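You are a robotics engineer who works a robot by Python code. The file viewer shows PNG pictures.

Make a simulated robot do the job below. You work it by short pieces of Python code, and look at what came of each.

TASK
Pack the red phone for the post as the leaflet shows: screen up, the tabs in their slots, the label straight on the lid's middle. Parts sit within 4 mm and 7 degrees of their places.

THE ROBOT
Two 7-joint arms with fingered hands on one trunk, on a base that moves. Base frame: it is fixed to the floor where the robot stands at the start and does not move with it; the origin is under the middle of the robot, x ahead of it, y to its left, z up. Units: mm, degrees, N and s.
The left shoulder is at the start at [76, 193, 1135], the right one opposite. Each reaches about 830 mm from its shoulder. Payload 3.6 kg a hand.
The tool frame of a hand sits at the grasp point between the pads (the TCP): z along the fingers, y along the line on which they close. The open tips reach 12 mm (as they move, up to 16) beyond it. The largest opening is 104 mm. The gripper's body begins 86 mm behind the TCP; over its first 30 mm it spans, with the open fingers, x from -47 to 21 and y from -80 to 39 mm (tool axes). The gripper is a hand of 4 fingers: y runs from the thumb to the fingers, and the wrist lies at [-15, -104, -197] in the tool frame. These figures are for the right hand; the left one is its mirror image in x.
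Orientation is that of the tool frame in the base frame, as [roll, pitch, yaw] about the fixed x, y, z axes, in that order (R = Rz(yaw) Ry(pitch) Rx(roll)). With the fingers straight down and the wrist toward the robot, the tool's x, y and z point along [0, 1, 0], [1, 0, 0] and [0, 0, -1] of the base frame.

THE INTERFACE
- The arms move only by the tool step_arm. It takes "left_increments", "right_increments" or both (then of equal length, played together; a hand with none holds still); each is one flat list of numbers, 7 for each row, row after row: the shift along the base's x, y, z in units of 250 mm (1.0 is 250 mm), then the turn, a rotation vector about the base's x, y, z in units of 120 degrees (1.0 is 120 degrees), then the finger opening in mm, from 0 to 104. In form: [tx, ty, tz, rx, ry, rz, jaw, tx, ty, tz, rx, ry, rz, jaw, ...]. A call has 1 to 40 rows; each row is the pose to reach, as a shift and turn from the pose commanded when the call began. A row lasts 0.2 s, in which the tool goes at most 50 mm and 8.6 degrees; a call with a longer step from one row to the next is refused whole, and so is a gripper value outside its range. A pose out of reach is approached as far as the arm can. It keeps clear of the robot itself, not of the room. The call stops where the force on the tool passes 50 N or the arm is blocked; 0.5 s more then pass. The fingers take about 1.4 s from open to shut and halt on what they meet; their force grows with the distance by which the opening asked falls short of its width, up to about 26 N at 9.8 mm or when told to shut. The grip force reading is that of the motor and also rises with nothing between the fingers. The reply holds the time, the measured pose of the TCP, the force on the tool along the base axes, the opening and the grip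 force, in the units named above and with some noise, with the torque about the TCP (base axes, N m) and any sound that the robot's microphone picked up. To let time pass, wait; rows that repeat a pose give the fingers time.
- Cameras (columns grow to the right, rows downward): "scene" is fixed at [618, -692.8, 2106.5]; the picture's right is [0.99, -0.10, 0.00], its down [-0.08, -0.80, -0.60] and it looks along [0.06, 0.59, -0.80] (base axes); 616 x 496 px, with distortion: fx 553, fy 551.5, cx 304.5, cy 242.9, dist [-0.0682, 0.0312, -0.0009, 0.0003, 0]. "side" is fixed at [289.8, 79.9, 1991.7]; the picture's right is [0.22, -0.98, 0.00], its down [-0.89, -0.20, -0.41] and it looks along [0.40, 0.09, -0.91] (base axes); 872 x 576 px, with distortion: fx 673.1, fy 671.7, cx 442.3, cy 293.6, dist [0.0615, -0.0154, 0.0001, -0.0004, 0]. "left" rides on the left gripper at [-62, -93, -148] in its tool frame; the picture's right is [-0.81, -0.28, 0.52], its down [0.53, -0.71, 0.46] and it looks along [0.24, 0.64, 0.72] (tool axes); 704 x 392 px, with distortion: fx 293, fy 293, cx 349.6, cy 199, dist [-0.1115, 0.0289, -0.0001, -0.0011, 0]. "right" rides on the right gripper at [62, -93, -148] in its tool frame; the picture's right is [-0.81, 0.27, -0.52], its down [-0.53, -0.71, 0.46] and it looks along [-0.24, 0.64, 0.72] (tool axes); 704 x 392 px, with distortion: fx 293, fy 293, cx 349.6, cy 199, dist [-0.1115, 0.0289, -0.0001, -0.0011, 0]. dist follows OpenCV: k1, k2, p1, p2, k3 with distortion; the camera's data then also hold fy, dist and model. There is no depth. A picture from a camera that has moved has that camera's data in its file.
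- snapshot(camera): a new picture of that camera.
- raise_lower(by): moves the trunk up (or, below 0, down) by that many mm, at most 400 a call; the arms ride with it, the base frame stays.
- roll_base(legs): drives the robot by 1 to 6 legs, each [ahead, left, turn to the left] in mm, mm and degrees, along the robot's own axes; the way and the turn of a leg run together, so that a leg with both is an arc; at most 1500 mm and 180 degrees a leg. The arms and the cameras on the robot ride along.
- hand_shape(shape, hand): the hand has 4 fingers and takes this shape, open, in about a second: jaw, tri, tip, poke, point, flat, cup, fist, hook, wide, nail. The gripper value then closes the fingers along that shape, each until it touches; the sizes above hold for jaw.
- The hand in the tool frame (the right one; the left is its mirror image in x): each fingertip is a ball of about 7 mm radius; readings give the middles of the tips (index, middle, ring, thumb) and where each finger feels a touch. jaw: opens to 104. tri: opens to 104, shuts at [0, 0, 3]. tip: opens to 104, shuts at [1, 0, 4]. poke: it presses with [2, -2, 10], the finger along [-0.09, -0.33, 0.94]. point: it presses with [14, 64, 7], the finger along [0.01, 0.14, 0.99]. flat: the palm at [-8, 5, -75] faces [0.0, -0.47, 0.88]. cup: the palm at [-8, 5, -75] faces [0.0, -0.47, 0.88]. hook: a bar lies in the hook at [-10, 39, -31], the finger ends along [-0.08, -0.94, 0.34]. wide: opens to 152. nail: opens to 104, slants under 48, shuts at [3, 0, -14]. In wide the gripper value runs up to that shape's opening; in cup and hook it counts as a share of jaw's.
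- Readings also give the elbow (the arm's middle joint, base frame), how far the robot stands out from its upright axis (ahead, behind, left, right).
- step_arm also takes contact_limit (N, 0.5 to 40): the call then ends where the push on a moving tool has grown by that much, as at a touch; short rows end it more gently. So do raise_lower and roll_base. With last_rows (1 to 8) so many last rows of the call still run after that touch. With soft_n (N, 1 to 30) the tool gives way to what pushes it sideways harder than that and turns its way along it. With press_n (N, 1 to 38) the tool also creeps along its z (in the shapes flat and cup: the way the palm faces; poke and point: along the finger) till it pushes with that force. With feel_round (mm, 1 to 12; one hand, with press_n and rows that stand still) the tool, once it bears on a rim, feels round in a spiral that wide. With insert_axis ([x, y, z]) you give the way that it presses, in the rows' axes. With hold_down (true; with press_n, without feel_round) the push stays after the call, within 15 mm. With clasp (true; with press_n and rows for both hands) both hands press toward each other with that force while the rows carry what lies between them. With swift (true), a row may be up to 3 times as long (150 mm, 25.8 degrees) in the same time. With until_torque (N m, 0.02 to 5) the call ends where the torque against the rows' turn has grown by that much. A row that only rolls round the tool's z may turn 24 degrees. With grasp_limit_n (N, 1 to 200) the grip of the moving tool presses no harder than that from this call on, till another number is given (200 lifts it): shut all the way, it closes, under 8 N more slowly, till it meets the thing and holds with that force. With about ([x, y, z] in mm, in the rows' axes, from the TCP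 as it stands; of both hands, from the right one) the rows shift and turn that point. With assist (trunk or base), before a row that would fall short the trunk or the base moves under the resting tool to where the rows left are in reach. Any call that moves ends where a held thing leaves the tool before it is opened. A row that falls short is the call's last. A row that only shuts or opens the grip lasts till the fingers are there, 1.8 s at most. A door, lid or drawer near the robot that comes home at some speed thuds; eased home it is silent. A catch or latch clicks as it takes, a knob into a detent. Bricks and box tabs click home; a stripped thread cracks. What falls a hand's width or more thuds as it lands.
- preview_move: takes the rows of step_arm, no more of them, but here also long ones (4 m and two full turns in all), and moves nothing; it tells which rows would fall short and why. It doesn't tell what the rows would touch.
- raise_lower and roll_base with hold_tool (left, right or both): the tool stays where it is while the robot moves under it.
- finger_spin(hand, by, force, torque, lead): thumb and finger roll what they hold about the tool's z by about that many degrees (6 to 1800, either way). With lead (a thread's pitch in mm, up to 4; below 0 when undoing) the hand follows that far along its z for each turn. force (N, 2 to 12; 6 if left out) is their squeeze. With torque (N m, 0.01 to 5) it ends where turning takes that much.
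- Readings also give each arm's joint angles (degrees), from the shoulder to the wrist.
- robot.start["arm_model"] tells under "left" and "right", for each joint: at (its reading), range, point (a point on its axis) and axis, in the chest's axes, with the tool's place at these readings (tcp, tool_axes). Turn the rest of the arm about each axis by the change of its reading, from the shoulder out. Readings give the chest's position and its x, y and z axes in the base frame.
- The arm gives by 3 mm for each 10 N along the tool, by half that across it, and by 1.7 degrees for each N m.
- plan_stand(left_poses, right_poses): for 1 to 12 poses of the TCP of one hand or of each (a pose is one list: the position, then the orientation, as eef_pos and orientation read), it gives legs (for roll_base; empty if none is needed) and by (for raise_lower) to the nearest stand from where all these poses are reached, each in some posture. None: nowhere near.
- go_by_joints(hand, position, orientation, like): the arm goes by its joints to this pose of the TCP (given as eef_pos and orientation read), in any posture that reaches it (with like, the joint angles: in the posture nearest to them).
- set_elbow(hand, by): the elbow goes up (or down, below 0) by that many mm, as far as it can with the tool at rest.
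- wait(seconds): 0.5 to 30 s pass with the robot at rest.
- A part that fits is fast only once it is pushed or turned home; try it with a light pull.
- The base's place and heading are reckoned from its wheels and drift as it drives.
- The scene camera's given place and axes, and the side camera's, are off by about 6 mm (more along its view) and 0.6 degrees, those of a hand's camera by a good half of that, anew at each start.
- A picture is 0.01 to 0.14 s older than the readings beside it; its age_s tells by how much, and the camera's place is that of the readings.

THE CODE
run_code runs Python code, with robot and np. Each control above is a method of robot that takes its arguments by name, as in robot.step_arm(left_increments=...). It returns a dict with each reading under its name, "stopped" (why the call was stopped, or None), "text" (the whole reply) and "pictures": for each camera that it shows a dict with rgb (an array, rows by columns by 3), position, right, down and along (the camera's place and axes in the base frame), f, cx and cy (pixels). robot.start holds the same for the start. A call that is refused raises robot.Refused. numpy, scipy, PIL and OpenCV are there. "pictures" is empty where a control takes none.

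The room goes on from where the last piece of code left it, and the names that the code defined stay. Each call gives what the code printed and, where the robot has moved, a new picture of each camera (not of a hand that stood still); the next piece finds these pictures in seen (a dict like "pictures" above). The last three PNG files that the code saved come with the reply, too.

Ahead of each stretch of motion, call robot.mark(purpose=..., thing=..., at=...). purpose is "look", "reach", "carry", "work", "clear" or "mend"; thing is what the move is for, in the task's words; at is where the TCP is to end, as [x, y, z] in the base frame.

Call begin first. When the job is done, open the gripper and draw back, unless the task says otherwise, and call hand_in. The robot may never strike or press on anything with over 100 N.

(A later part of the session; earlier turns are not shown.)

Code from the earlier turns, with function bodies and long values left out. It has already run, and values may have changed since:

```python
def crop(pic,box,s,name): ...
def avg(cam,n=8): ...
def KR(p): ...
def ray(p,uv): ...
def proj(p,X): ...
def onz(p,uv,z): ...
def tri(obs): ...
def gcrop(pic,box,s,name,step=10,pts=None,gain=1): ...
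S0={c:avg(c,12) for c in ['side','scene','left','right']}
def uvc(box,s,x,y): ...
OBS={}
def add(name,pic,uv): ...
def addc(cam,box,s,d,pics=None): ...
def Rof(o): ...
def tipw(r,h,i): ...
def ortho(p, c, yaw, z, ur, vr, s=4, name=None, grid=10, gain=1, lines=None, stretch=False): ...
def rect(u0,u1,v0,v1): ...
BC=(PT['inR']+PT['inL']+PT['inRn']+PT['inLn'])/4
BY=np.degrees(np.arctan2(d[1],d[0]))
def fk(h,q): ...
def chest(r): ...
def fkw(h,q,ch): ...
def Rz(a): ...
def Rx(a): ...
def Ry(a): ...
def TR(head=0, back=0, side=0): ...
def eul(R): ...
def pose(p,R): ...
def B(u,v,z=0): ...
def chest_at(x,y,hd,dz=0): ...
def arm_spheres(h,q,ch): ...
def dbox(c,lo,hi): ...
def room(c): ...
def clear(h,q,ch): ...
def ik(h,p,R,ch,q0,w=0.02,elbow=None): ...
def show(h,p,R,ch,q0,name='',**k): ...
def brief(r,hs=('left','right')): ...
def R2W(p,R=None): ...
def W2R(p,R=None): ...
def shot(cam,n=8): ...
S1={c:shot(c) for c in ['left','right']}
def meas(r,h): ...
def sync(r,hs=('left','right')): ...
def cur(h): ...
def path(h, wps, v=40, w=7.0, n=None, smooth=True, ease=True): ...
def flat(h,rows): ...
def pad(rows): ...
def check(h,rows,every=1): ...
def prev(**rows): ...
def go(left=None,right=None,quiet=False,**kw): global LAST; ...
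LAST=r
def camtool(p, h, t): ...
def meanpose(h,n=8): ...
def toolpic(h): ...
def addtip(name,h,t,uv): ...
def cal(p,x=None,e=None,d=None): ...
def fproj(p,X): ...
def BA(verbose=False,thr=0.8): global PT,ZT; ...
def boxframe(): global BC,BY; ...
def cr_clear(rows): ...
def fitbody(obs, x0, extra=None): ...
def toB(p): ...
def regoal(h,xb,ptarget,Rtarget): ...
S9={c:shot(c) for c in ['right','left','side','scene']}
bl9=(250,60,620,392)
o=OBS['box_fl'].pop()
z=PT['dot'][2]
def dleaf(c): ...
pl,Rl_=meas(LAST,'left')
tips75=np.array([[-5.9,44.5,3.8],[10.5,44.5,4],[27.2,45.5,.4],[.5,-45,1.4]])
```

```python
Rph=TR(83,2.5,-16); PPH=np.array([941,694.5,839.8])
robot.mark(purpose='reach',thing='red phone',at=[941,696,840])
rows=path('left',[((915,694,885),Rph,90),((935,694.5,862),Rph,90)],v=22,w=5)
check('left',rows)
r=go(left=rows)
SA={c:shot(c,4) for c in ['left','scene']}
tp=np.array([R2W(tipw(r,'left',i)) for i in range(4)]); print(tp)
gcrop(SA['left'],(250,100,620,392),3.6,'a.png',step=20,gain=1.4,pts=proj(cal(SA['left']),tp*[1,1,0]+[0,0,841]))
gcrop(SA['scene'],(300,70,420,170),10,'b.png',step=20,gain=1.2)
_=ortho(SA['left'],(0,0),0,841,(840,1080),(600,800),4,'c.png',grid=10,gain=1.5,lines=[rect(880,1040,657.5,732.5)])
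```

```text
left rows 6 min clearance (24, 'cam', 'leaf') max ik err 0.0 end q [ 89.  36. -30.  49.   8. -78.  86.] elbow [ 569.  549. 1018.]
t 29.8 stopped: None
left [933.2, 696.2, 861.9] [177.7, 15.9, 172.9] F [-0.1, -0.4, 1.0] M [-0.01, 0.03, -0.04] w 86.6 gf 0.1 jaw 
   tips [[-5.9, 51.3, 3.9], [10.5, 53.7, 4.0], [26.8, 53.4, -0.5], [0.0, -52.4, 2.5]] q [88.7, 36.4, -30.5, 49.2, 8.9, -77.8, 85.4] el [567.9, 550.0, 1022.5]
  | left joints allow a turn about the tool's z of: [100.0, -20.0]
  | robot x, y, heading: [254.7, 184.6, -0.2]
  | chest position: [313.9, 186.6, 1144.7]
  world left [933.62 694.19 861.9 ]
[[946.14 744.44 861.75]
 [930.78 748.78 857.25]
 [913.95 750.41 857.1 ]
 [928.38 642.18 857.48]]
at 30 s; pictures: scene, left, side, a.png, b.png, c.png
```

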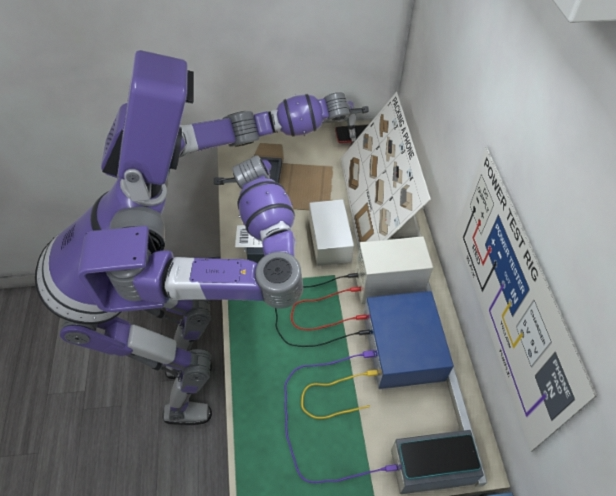

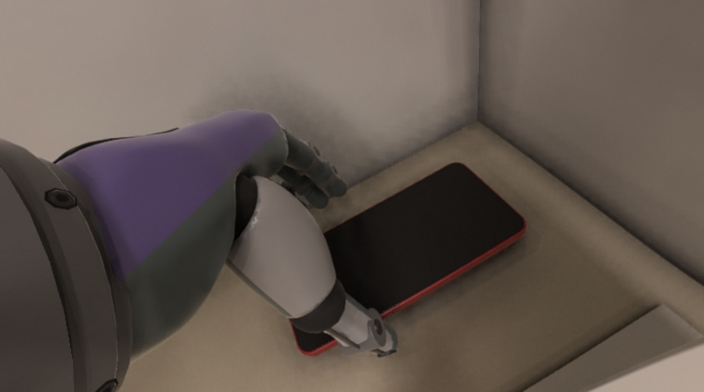

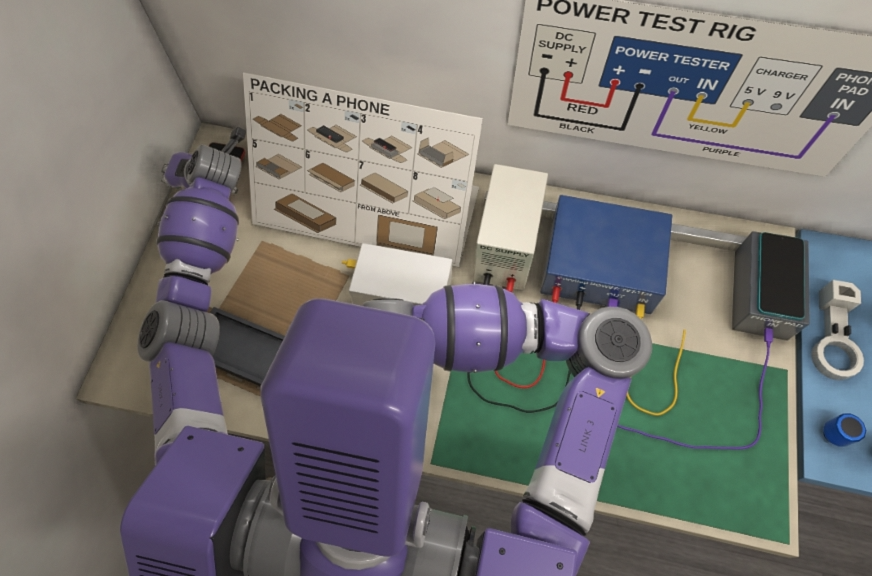

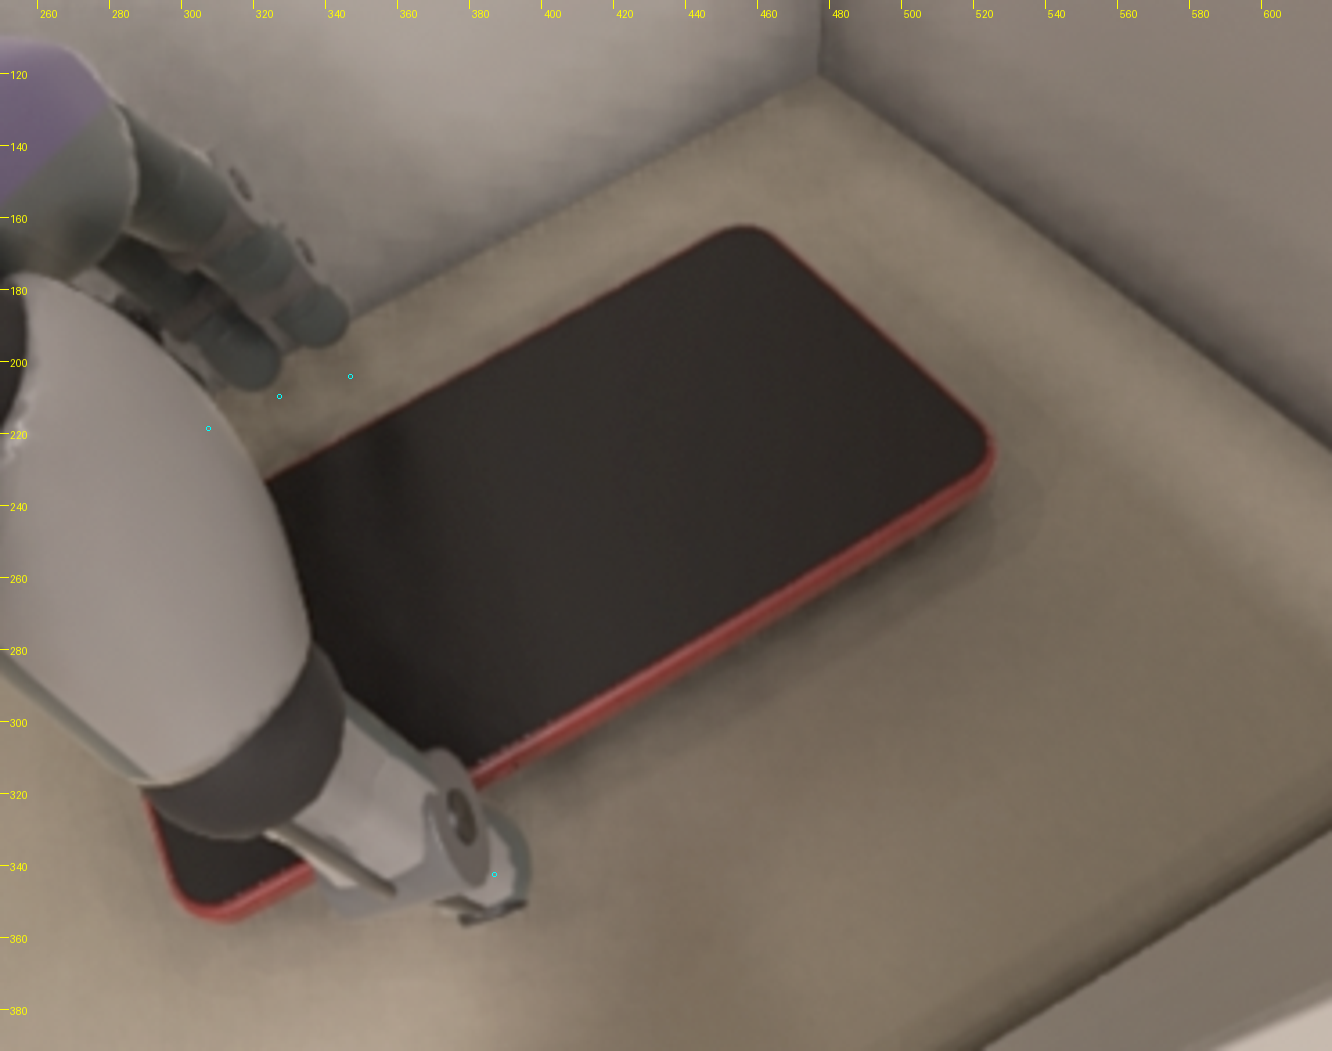

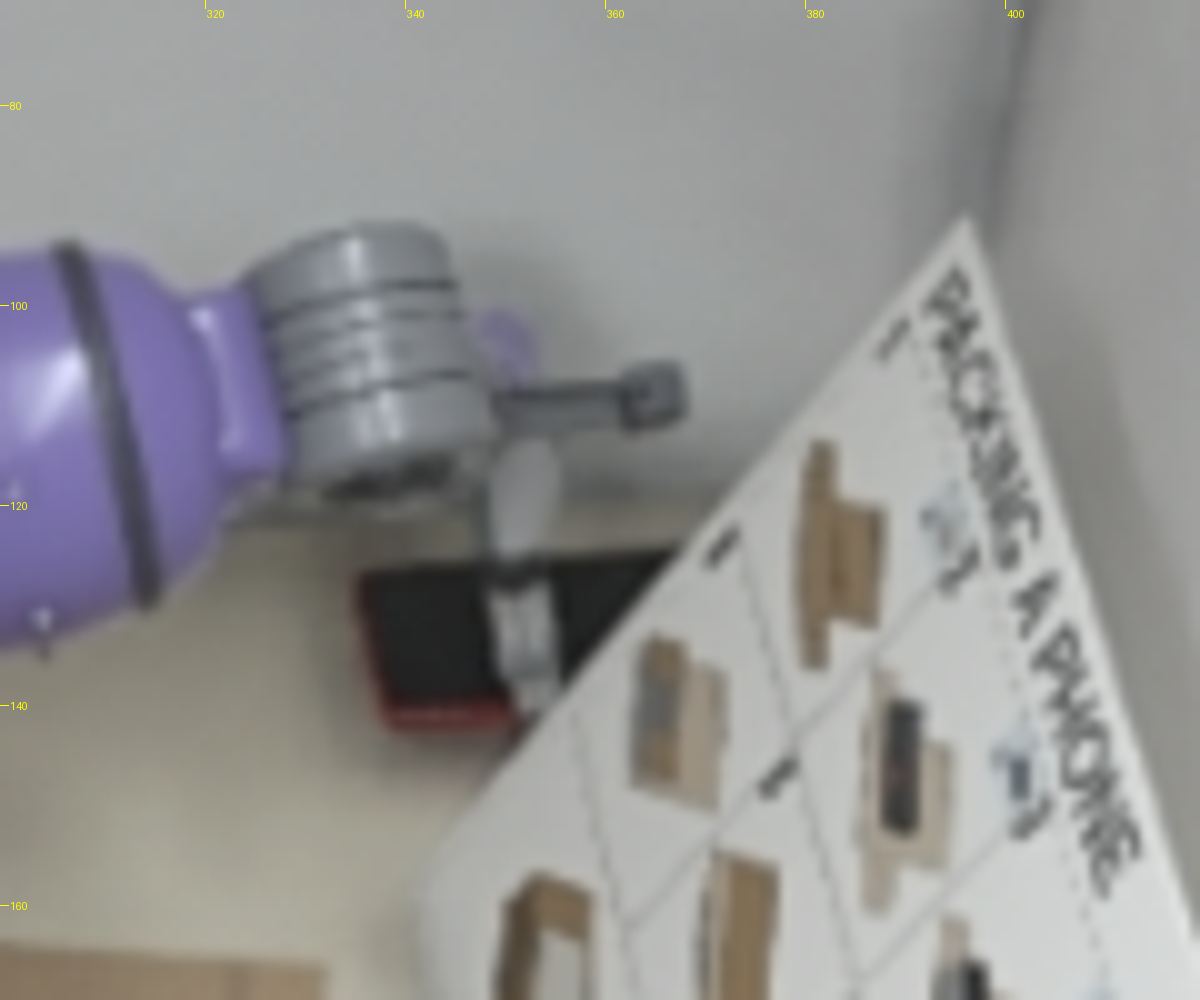

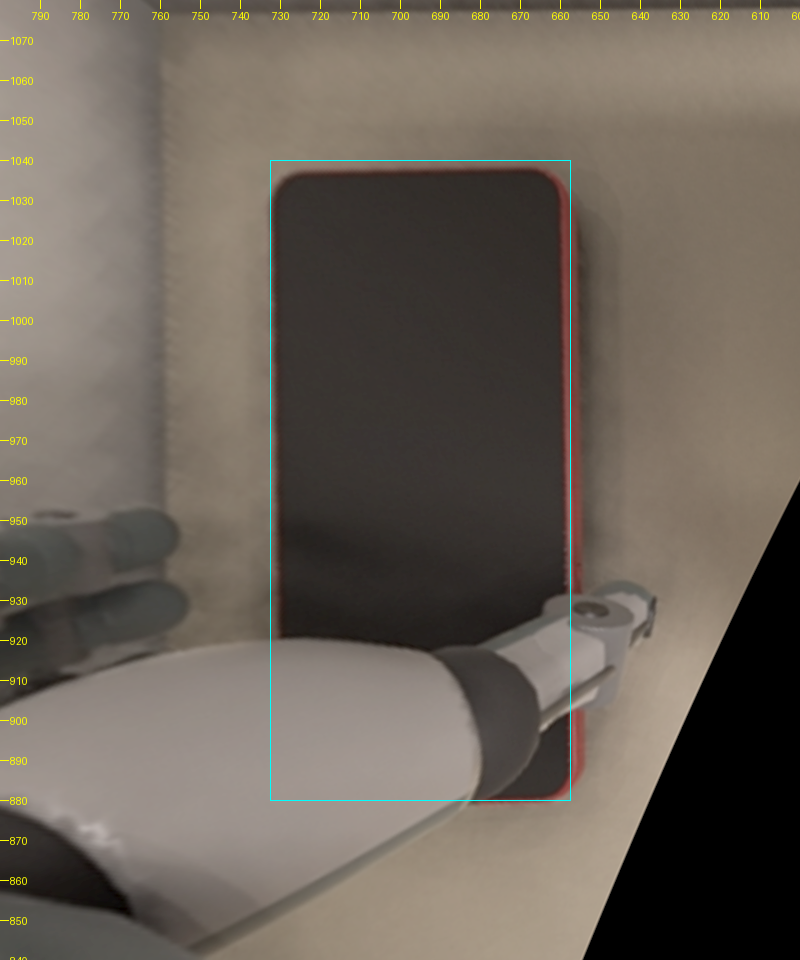

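```python
PPH=np.array([941.5,694.3,838.8])
r=go(left=path('left',[(PPH,Rph,90)],v=5,ease=False),contact_limit=3)
if not r['stopped']:
    r=go(left=[(PPH,Rph,80.),(PPH,Rph,60.),(PPH,Rph,60.)],grasp_limit_n=20)
SB=shot('left',4); gcrop(SB,(250,100,620,392),3.4,'a.png',step=20,gain=1.5)
```

```text
t 31.3 stopped: None
left [941.2, 695.9, 839.5] [177.6, 15.9, 172.8] F [0.1, 0.0, -0.7] M [-0.03, -0.04, -0.02] w 86.6 gf 0.0 jaw 
   tips [[-5.9, 51.3, 3.9], [10.5, 53.7, 4.0], [26.8, 53.4, -0.5], [0.0, -52.4, 2.5]] q [89.6, 34.0, -31.1, 42.3, 7.5, -72.6, 86.0] el [575.0, 540.7, 1016.7]
  | left joints allow a turn about the tool's z of: [70.0, -10.0]
  | robot x, y, heading: [254.7, 184.6, -0.2]
  | chest position: [313.9, 186.6, 1144.7]
  world left [941.62 693.89 839.5 ]
t 33.1 stopped: None
left [941.3, 695.6, 839.4] [177.7, 15.9, 172.8] F [-0.6, 0.3, -0.2] M [-0.02, 0.0, -0.01] w 69.3 gf 19.7 jaw 
   tips [[-6.0, 43.6, 3.7], [10.5, 41.8, 4.7], [26.3, 39.6, 0.1], [-1.0, -43.4, 2.4]] q [89.6, 33.9, -31.1, 42.3, 7.6, -72.6, 85.9] el [575.0, 540.7, 1016.7]
  | left_touch: [[-6.3, 39.4, 3.8], [11.2, 38.3, 3.0], [26.5, 34.0, 0.1], [0.2, -37.3, 3.0]]
  | left joints allow a turn about the tool's z of: [70.0, -10.0]
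  | robot x, y, heading: [254.7, 184.6, -0.2]
  | chest position: [313.9, 186.5, 1144.7]
  world left [941.72 693.59 839.4 ]
at 33 s; pictures: scene, left, side, a.png
```

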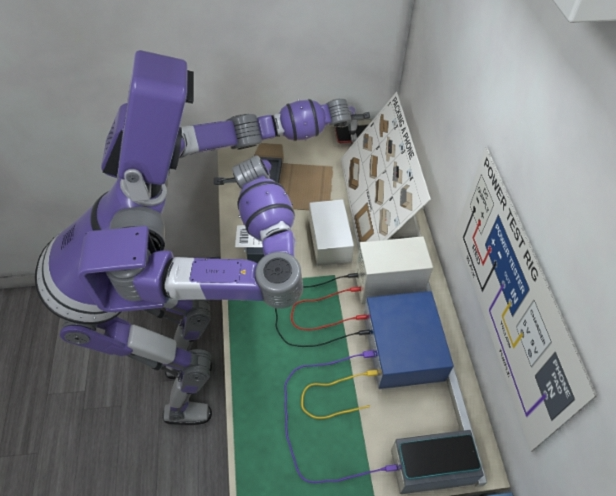

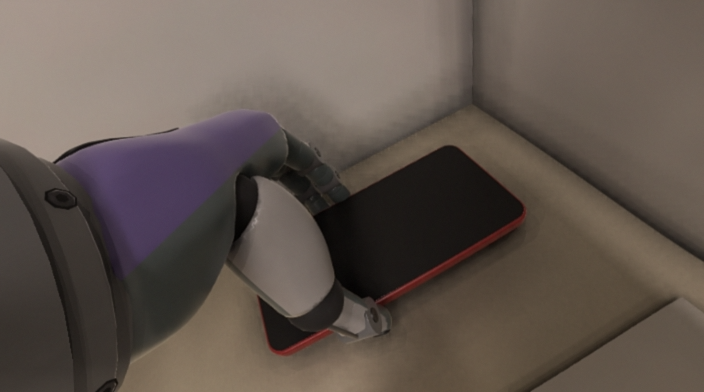

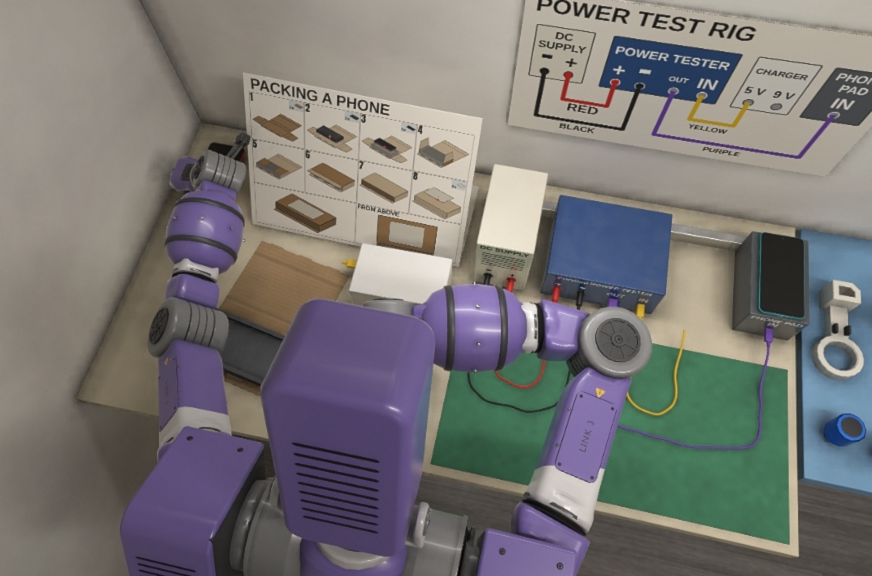

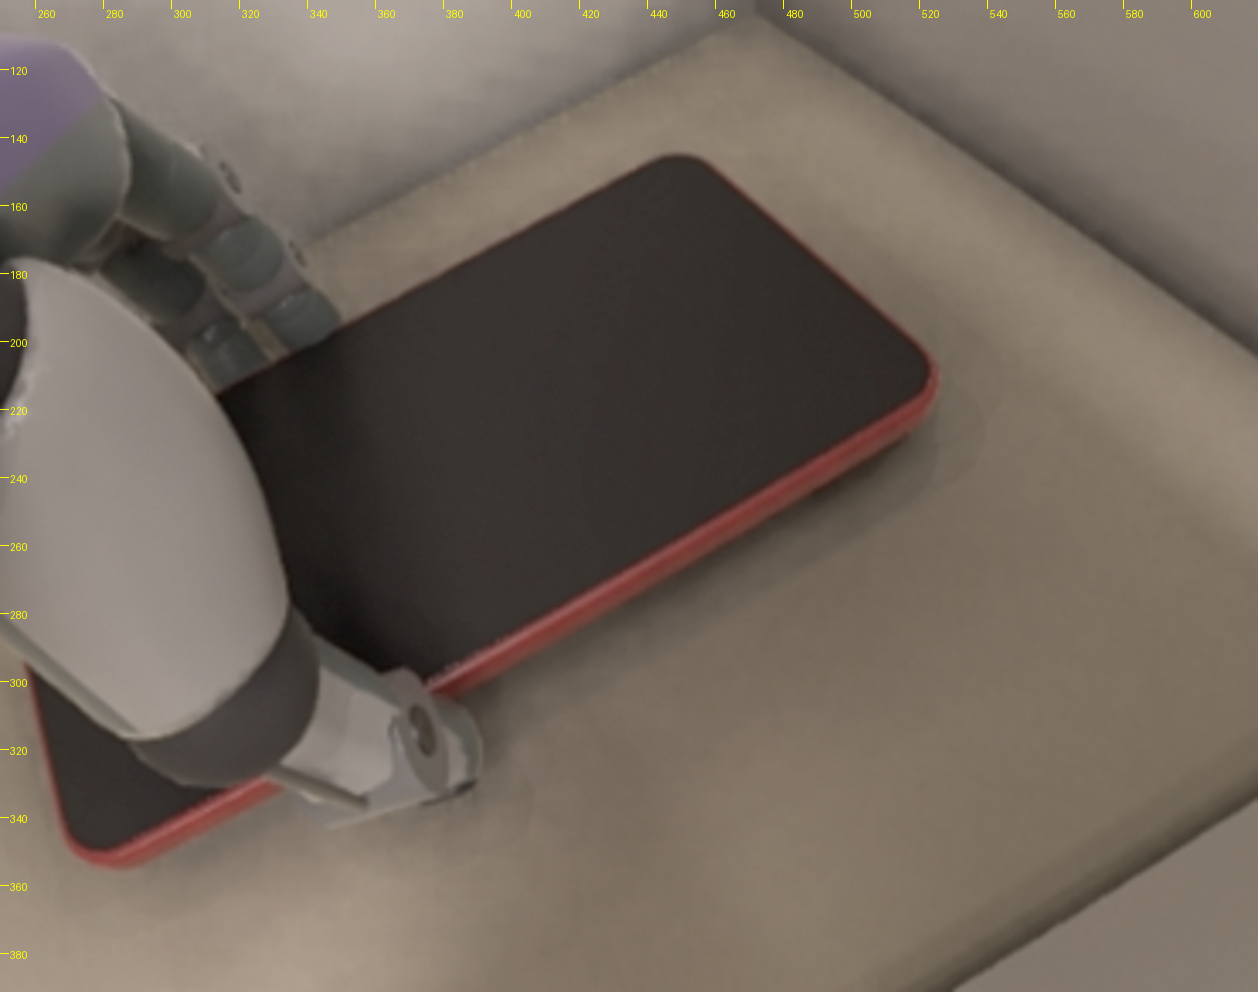

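```python
robot.mark(purpose='carry',thing='red phone',at=[622,530,856])
r=go(left=path('left',[(PPH+[-1,0,14],Rph,60),(PPH+[-25,-3,40],Rph,60)],v=9))
SC=shot('left',4); gcrop(SC,(250,100,620,392),3.4,'a.png',step=20,gain=1.5)
```

```text
t 34.8 stopped: None
left [915.0, 693.8, 878.1] [177.6, 15.9, 172.9] F [0.4, 0.3, -0.2] M [0.0, 0.04, -0.02] w 69.0 gf 19.4 jaw 
   tips [[-6.0, 43.6, 3.7], [10.5, 41.8, 4.7], [26.3, 39.6, 0.1], [-0.4, -42.9, 2.4]] q [85.0, 39.7, -28.2, 59.2, 10.0, -83.6, 85.5] el [550.9, 566.8, 1010.2]
  | left_touch: [[-6.4, 39.5, 3.4], [9.9, 37.8, 3.7], [27.4, 36.2, 0.7], [-0.1, -39.1, 2.6]]
  | left joints allow a turn about the tool's z of: [110.0, -30.0]
  | robot x, y, heading: [254.7, 184.6, -0.2]
  | chest position: [314.0, 186.7, 1144.7]
  world left [915.42 691.8  878.1 ]
at 35 s; pictures: scene, left, side, a.png
```

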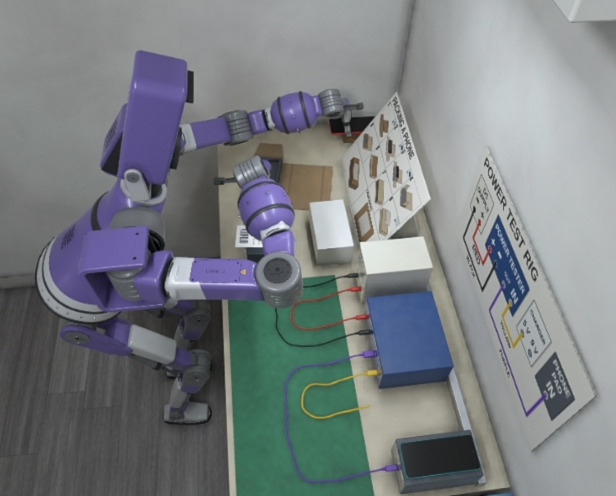

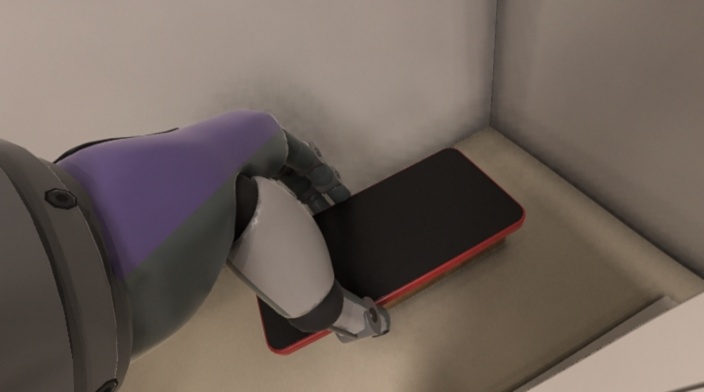

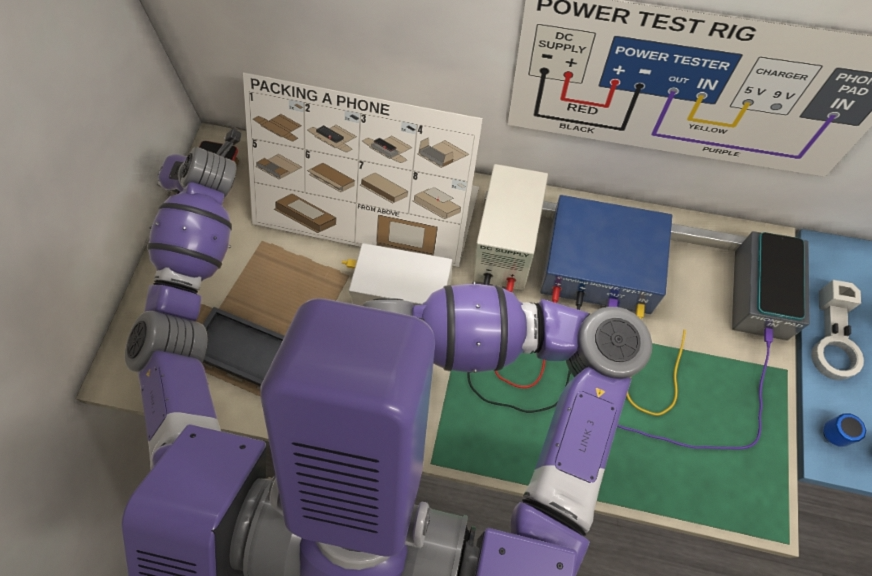

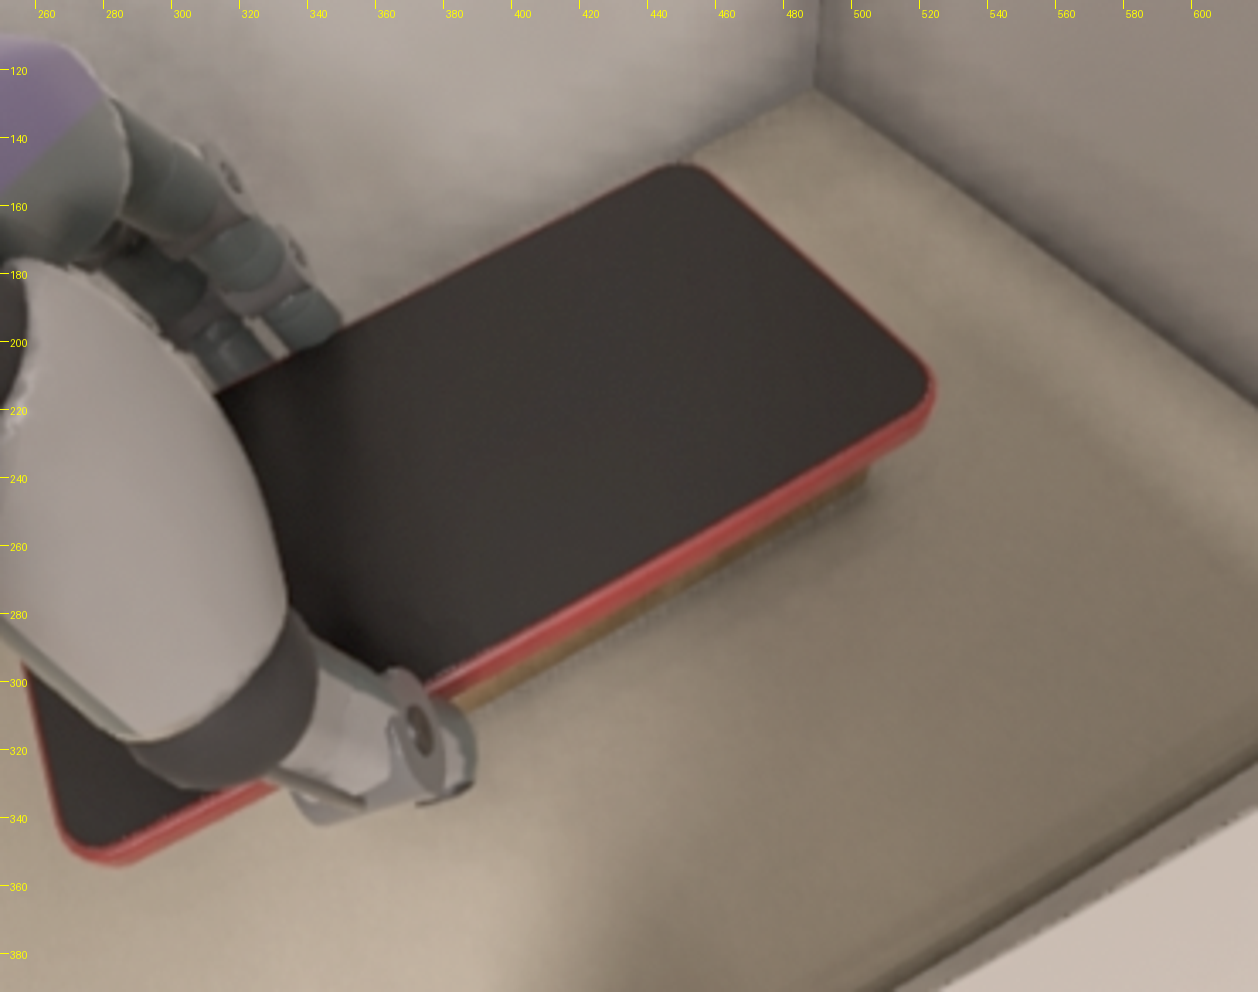

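```python
PHC=np.array([959.5,695,840.]); DPH=PPH-PHC; PHY=0.6
def phpose(c,yaw):  # hand pose that puts the phone's top middle at c with its long axis at yaw
    Z=Rz(yaw-PHY); return np.array(c)+Z@DPH,Z@Rph
def ph_clear(rows):
    out=[]
    for p,R,j in rows:
        Z=R@Rph.T
        pts=[p+Z@(np.array([a,b,-10.])-DPH) for a in np.linspace(-80,80,5) for b in (-38,38)]
        out.append(min((round(d),k) for c in pts for k,d in room(c).items()))
    return out
wps=[phpose((830,665,905),-8)+(60,),phpose((735,605,915),-48),phpose((650,535,905),-90),phpose(B(0,0,55),BY-90)]
rows=path('left',wps,v=28,w=6)
q=np.array(LAST['left_joint angles']); ch=chest(LAST)
for (pp,RR,j),c in zip(rows,ph_clear(rows)):
    q,e=ik('left',pp,RR,ch,q); print(pp.round(0),q.round(0),round(e,1),fkw('left',q,ch)[2][3].round(0),clear('left',q,ch)[0],c)
print(robot.preview_move(left_increments=flat('left',rows))['text'])
```

```text
[900. 688. 883.] [ 81.  42. -27.  67.  12. -87.  86.] 0.0 [ 535.  579. 1003.] (55, 'h3', 'wall') (48, 'wall')
[878. 682. 888.] [ 76.  46. -25.  77.  15. -90.  87.] 0.0 [512. 596. 996.] (59, 'h3', 'wall') (51, 'wall')
[852. 676. 894.] [ 70.  51. -22.  86.  18. -92.  87.] 0.0 [486. 613. 994.] (64, 'h3', 'wall') (41, 'leaf')
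[828. 670. 900.] [ 65.  55. -19.  94.  21. -94.  88.] 0.0 [462. 628. 995.] (69, 'h3', 'wall') (28, 'leaf')
[808. 664. 904.] [ 59.  59. -16. 101.  25. -93.  88.] 0.0 [ 439.  641. 1000.] (66, 'el', 'wall') (24, 'leaf')
[793. 657. 906.] [ 53.  63. -12. 106.  30. -89.  86.] 0.0 [ 416.  654. 1009.] (53, 'el', 'wall') (39, 'leaf')
[780. 649. 907.] [ 46.  67.  -7. 110.  34. -85.  84.] 0.0 [ 395.  664. 1020.] (43, 'el', 'wall') (57, 'leaf')
[767. 642. 909.] [ 37.  70.  -0. 113.  38. -80.  81.] 0.0 [ 375.  672. 1030.] (35, 'el', 'wall') (57, 'leaf')
[754. 635. 910.] [ 27.  69.  10. 116.  41. -77.  75.] 0.0 [ 357.  673. 1027.] (34, 'el', 'wall') (60, 'leaf')
[741. 628. 912.] [ 20.  67.  19. 118.  44. -76.  68.] 0.0 [ 341.  670. 1017.] (37, 'el', 'wall') (72, 'leaf')
[728. 621. 913.] [ 16.  64.  25. 120.  47. -75.  60.] 0.0 [ 327.  666. 1007.] (41, 'el', 'wall') (81, 'table')
[717. 613. 913.] [ 12.  62.  30. 121.  51. -73.  52.] 0.0 [ 316.  662. 1000.] (45, 'el', 'wall') (81, 'table')
[706. 604. 912.] [ 10.  60.  34. 122.  55. -72.  45.] 0.0 [307. 658. 994.] (49, 'el', 'wall') (80, 'table')
[696. 595. 910.] [  8.  59.  36. 123.  60. -72.  38.] 0.0 [299. 655. 989.] (52, 'el', 'wall') (78, 'table')
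[686. 586. 909.] [  6.  57.  38. 123.  64. -71.  31.] 0.0 [292. 652. 986.] (55, 'el', 'wall') (77, 'table')
[676. 577. 907.] [  5.  56.  40. 123.  69. -71.  24.] 0.0 [286. 650. 983.] (57, 'el', 'wall') (76, 'table')
[666. 568. 906.] [  4.  56.  41. 123.  73. -72.  17.] 0.0 [282. 648. 981.] (58, 'ball', 'wall') (74, 'table')
[655. 558. 903.] [  3.  55.  42. 123.  77. -73.  11.] 0.0 [278. 646. 979.] (57, 'ball', 'wall') (72, 'table')
[644. 547. 896.] [  2.  54.  42. 124.  81. -73.   4.] 0.0 [273. 643. 976.] (58, 'ball', 'wall') (64, 'table')
[633. 536. 885.] [  2.  53.  41. 124.  84. -73.  -2.] 0.0 [269. 640. 972.] (60, 'ball', 'wall') (53, 'table')
[625. 528. 876.] [  1.  52.  40. 124.  84. -73.  -5.] 0.0 [264. 636. 968.] (64, 'ball', 'wall') (44, 'table')
every row is in reach
left fingertips at the last pose, as now bent (base frame): [[665.0, 509.0, 876.0], [668.0, 525.0, 871.0], [671.0, 542.0, 870.0], [584.0, 542.0, 872.0]]
at 35 s; pictures: scene, side
```

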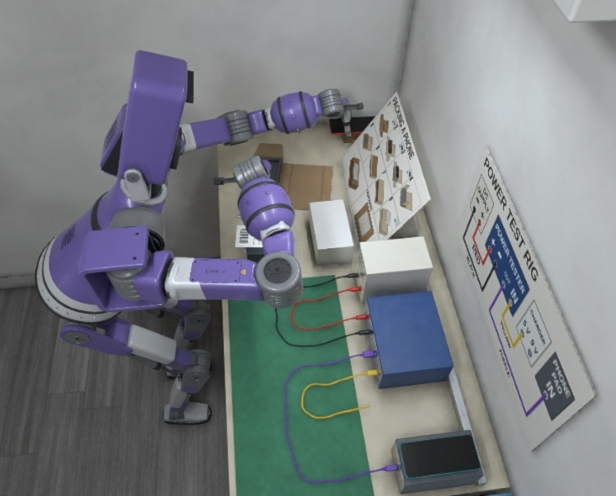

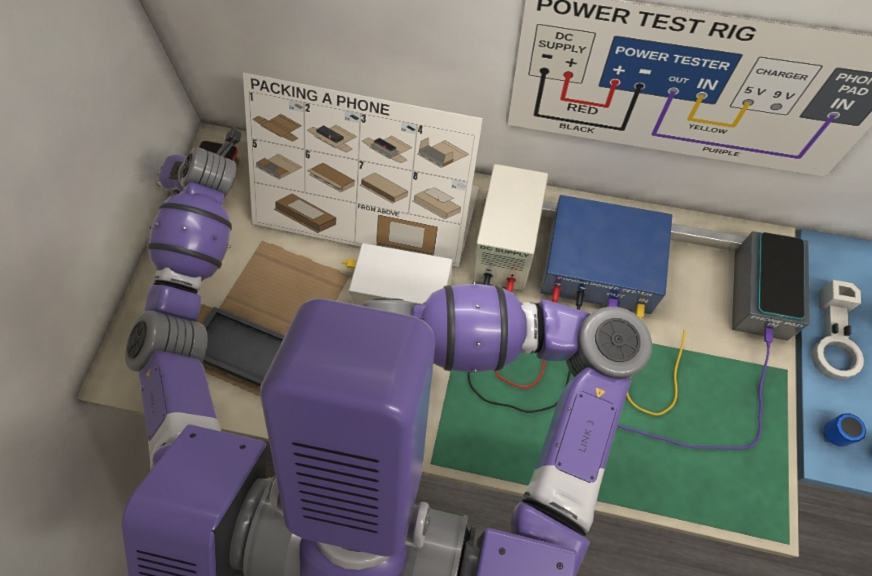

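```python
wps=[phpose((822,670,905),-6)+(60,),phpose((735,605,915),-48),phpose((650,535,900),-90),phpose(B(0,0,52),BY-90)]
rows=path('left',wps,v=28,w=6); print(min(ph_clear(rows)))
r=go(left=rows)
SD={c:shot(c) for c in ['right','left','side','scene']}
gcrop(SD['left'],(230,90,600,392),3.6,'a.png',step=20,gain=1.6)
gcrop(SD['right'],(210,90,400,300),6,'b.png',step=20,gain=1.6)
gcrop(SD['side'],(140,230,360,420),5,'c.png',gain=1.4)
```

```text
(33, 'leaf')
t 39.7 stopped: None
left [623.4, 529.2, 874.1] [177.3, 15.9, 71.7] F [-0.3, -0.5, -2.1] M [0.04, -0.02, -0.04] w 68.7 gf 20.3 jaw 
   tips [[-6.0, 43.6, 3.7], [10.5, 41.8, 4.7], [27.0, 41.2, 0.5], [-0.4, -42.9, 2.4]] q [-4.8, 54.5, 41.5, 124.2, 86.0, -68.3, -5.0] el [255.0, 646.2, 989.9]
  | left_touch: [[-7.1, 39.9, 4.5], [10.1, 38.4, 4.2], [28.1, 36.2, 0.0], [0.2, -37.8, 3.1]]
  | left joints allow a turn about the tool's z of: [180.0, -200.0]
  | robot x, y, heading: [254.7, 184.6, -0.2]
  | chest position: [314.5, 186.0, 1145.9]
  world left [623.72 527.38 874.1 ]
at 40 s; pictures: scene, left, side, a.png, b.png, c.png
```

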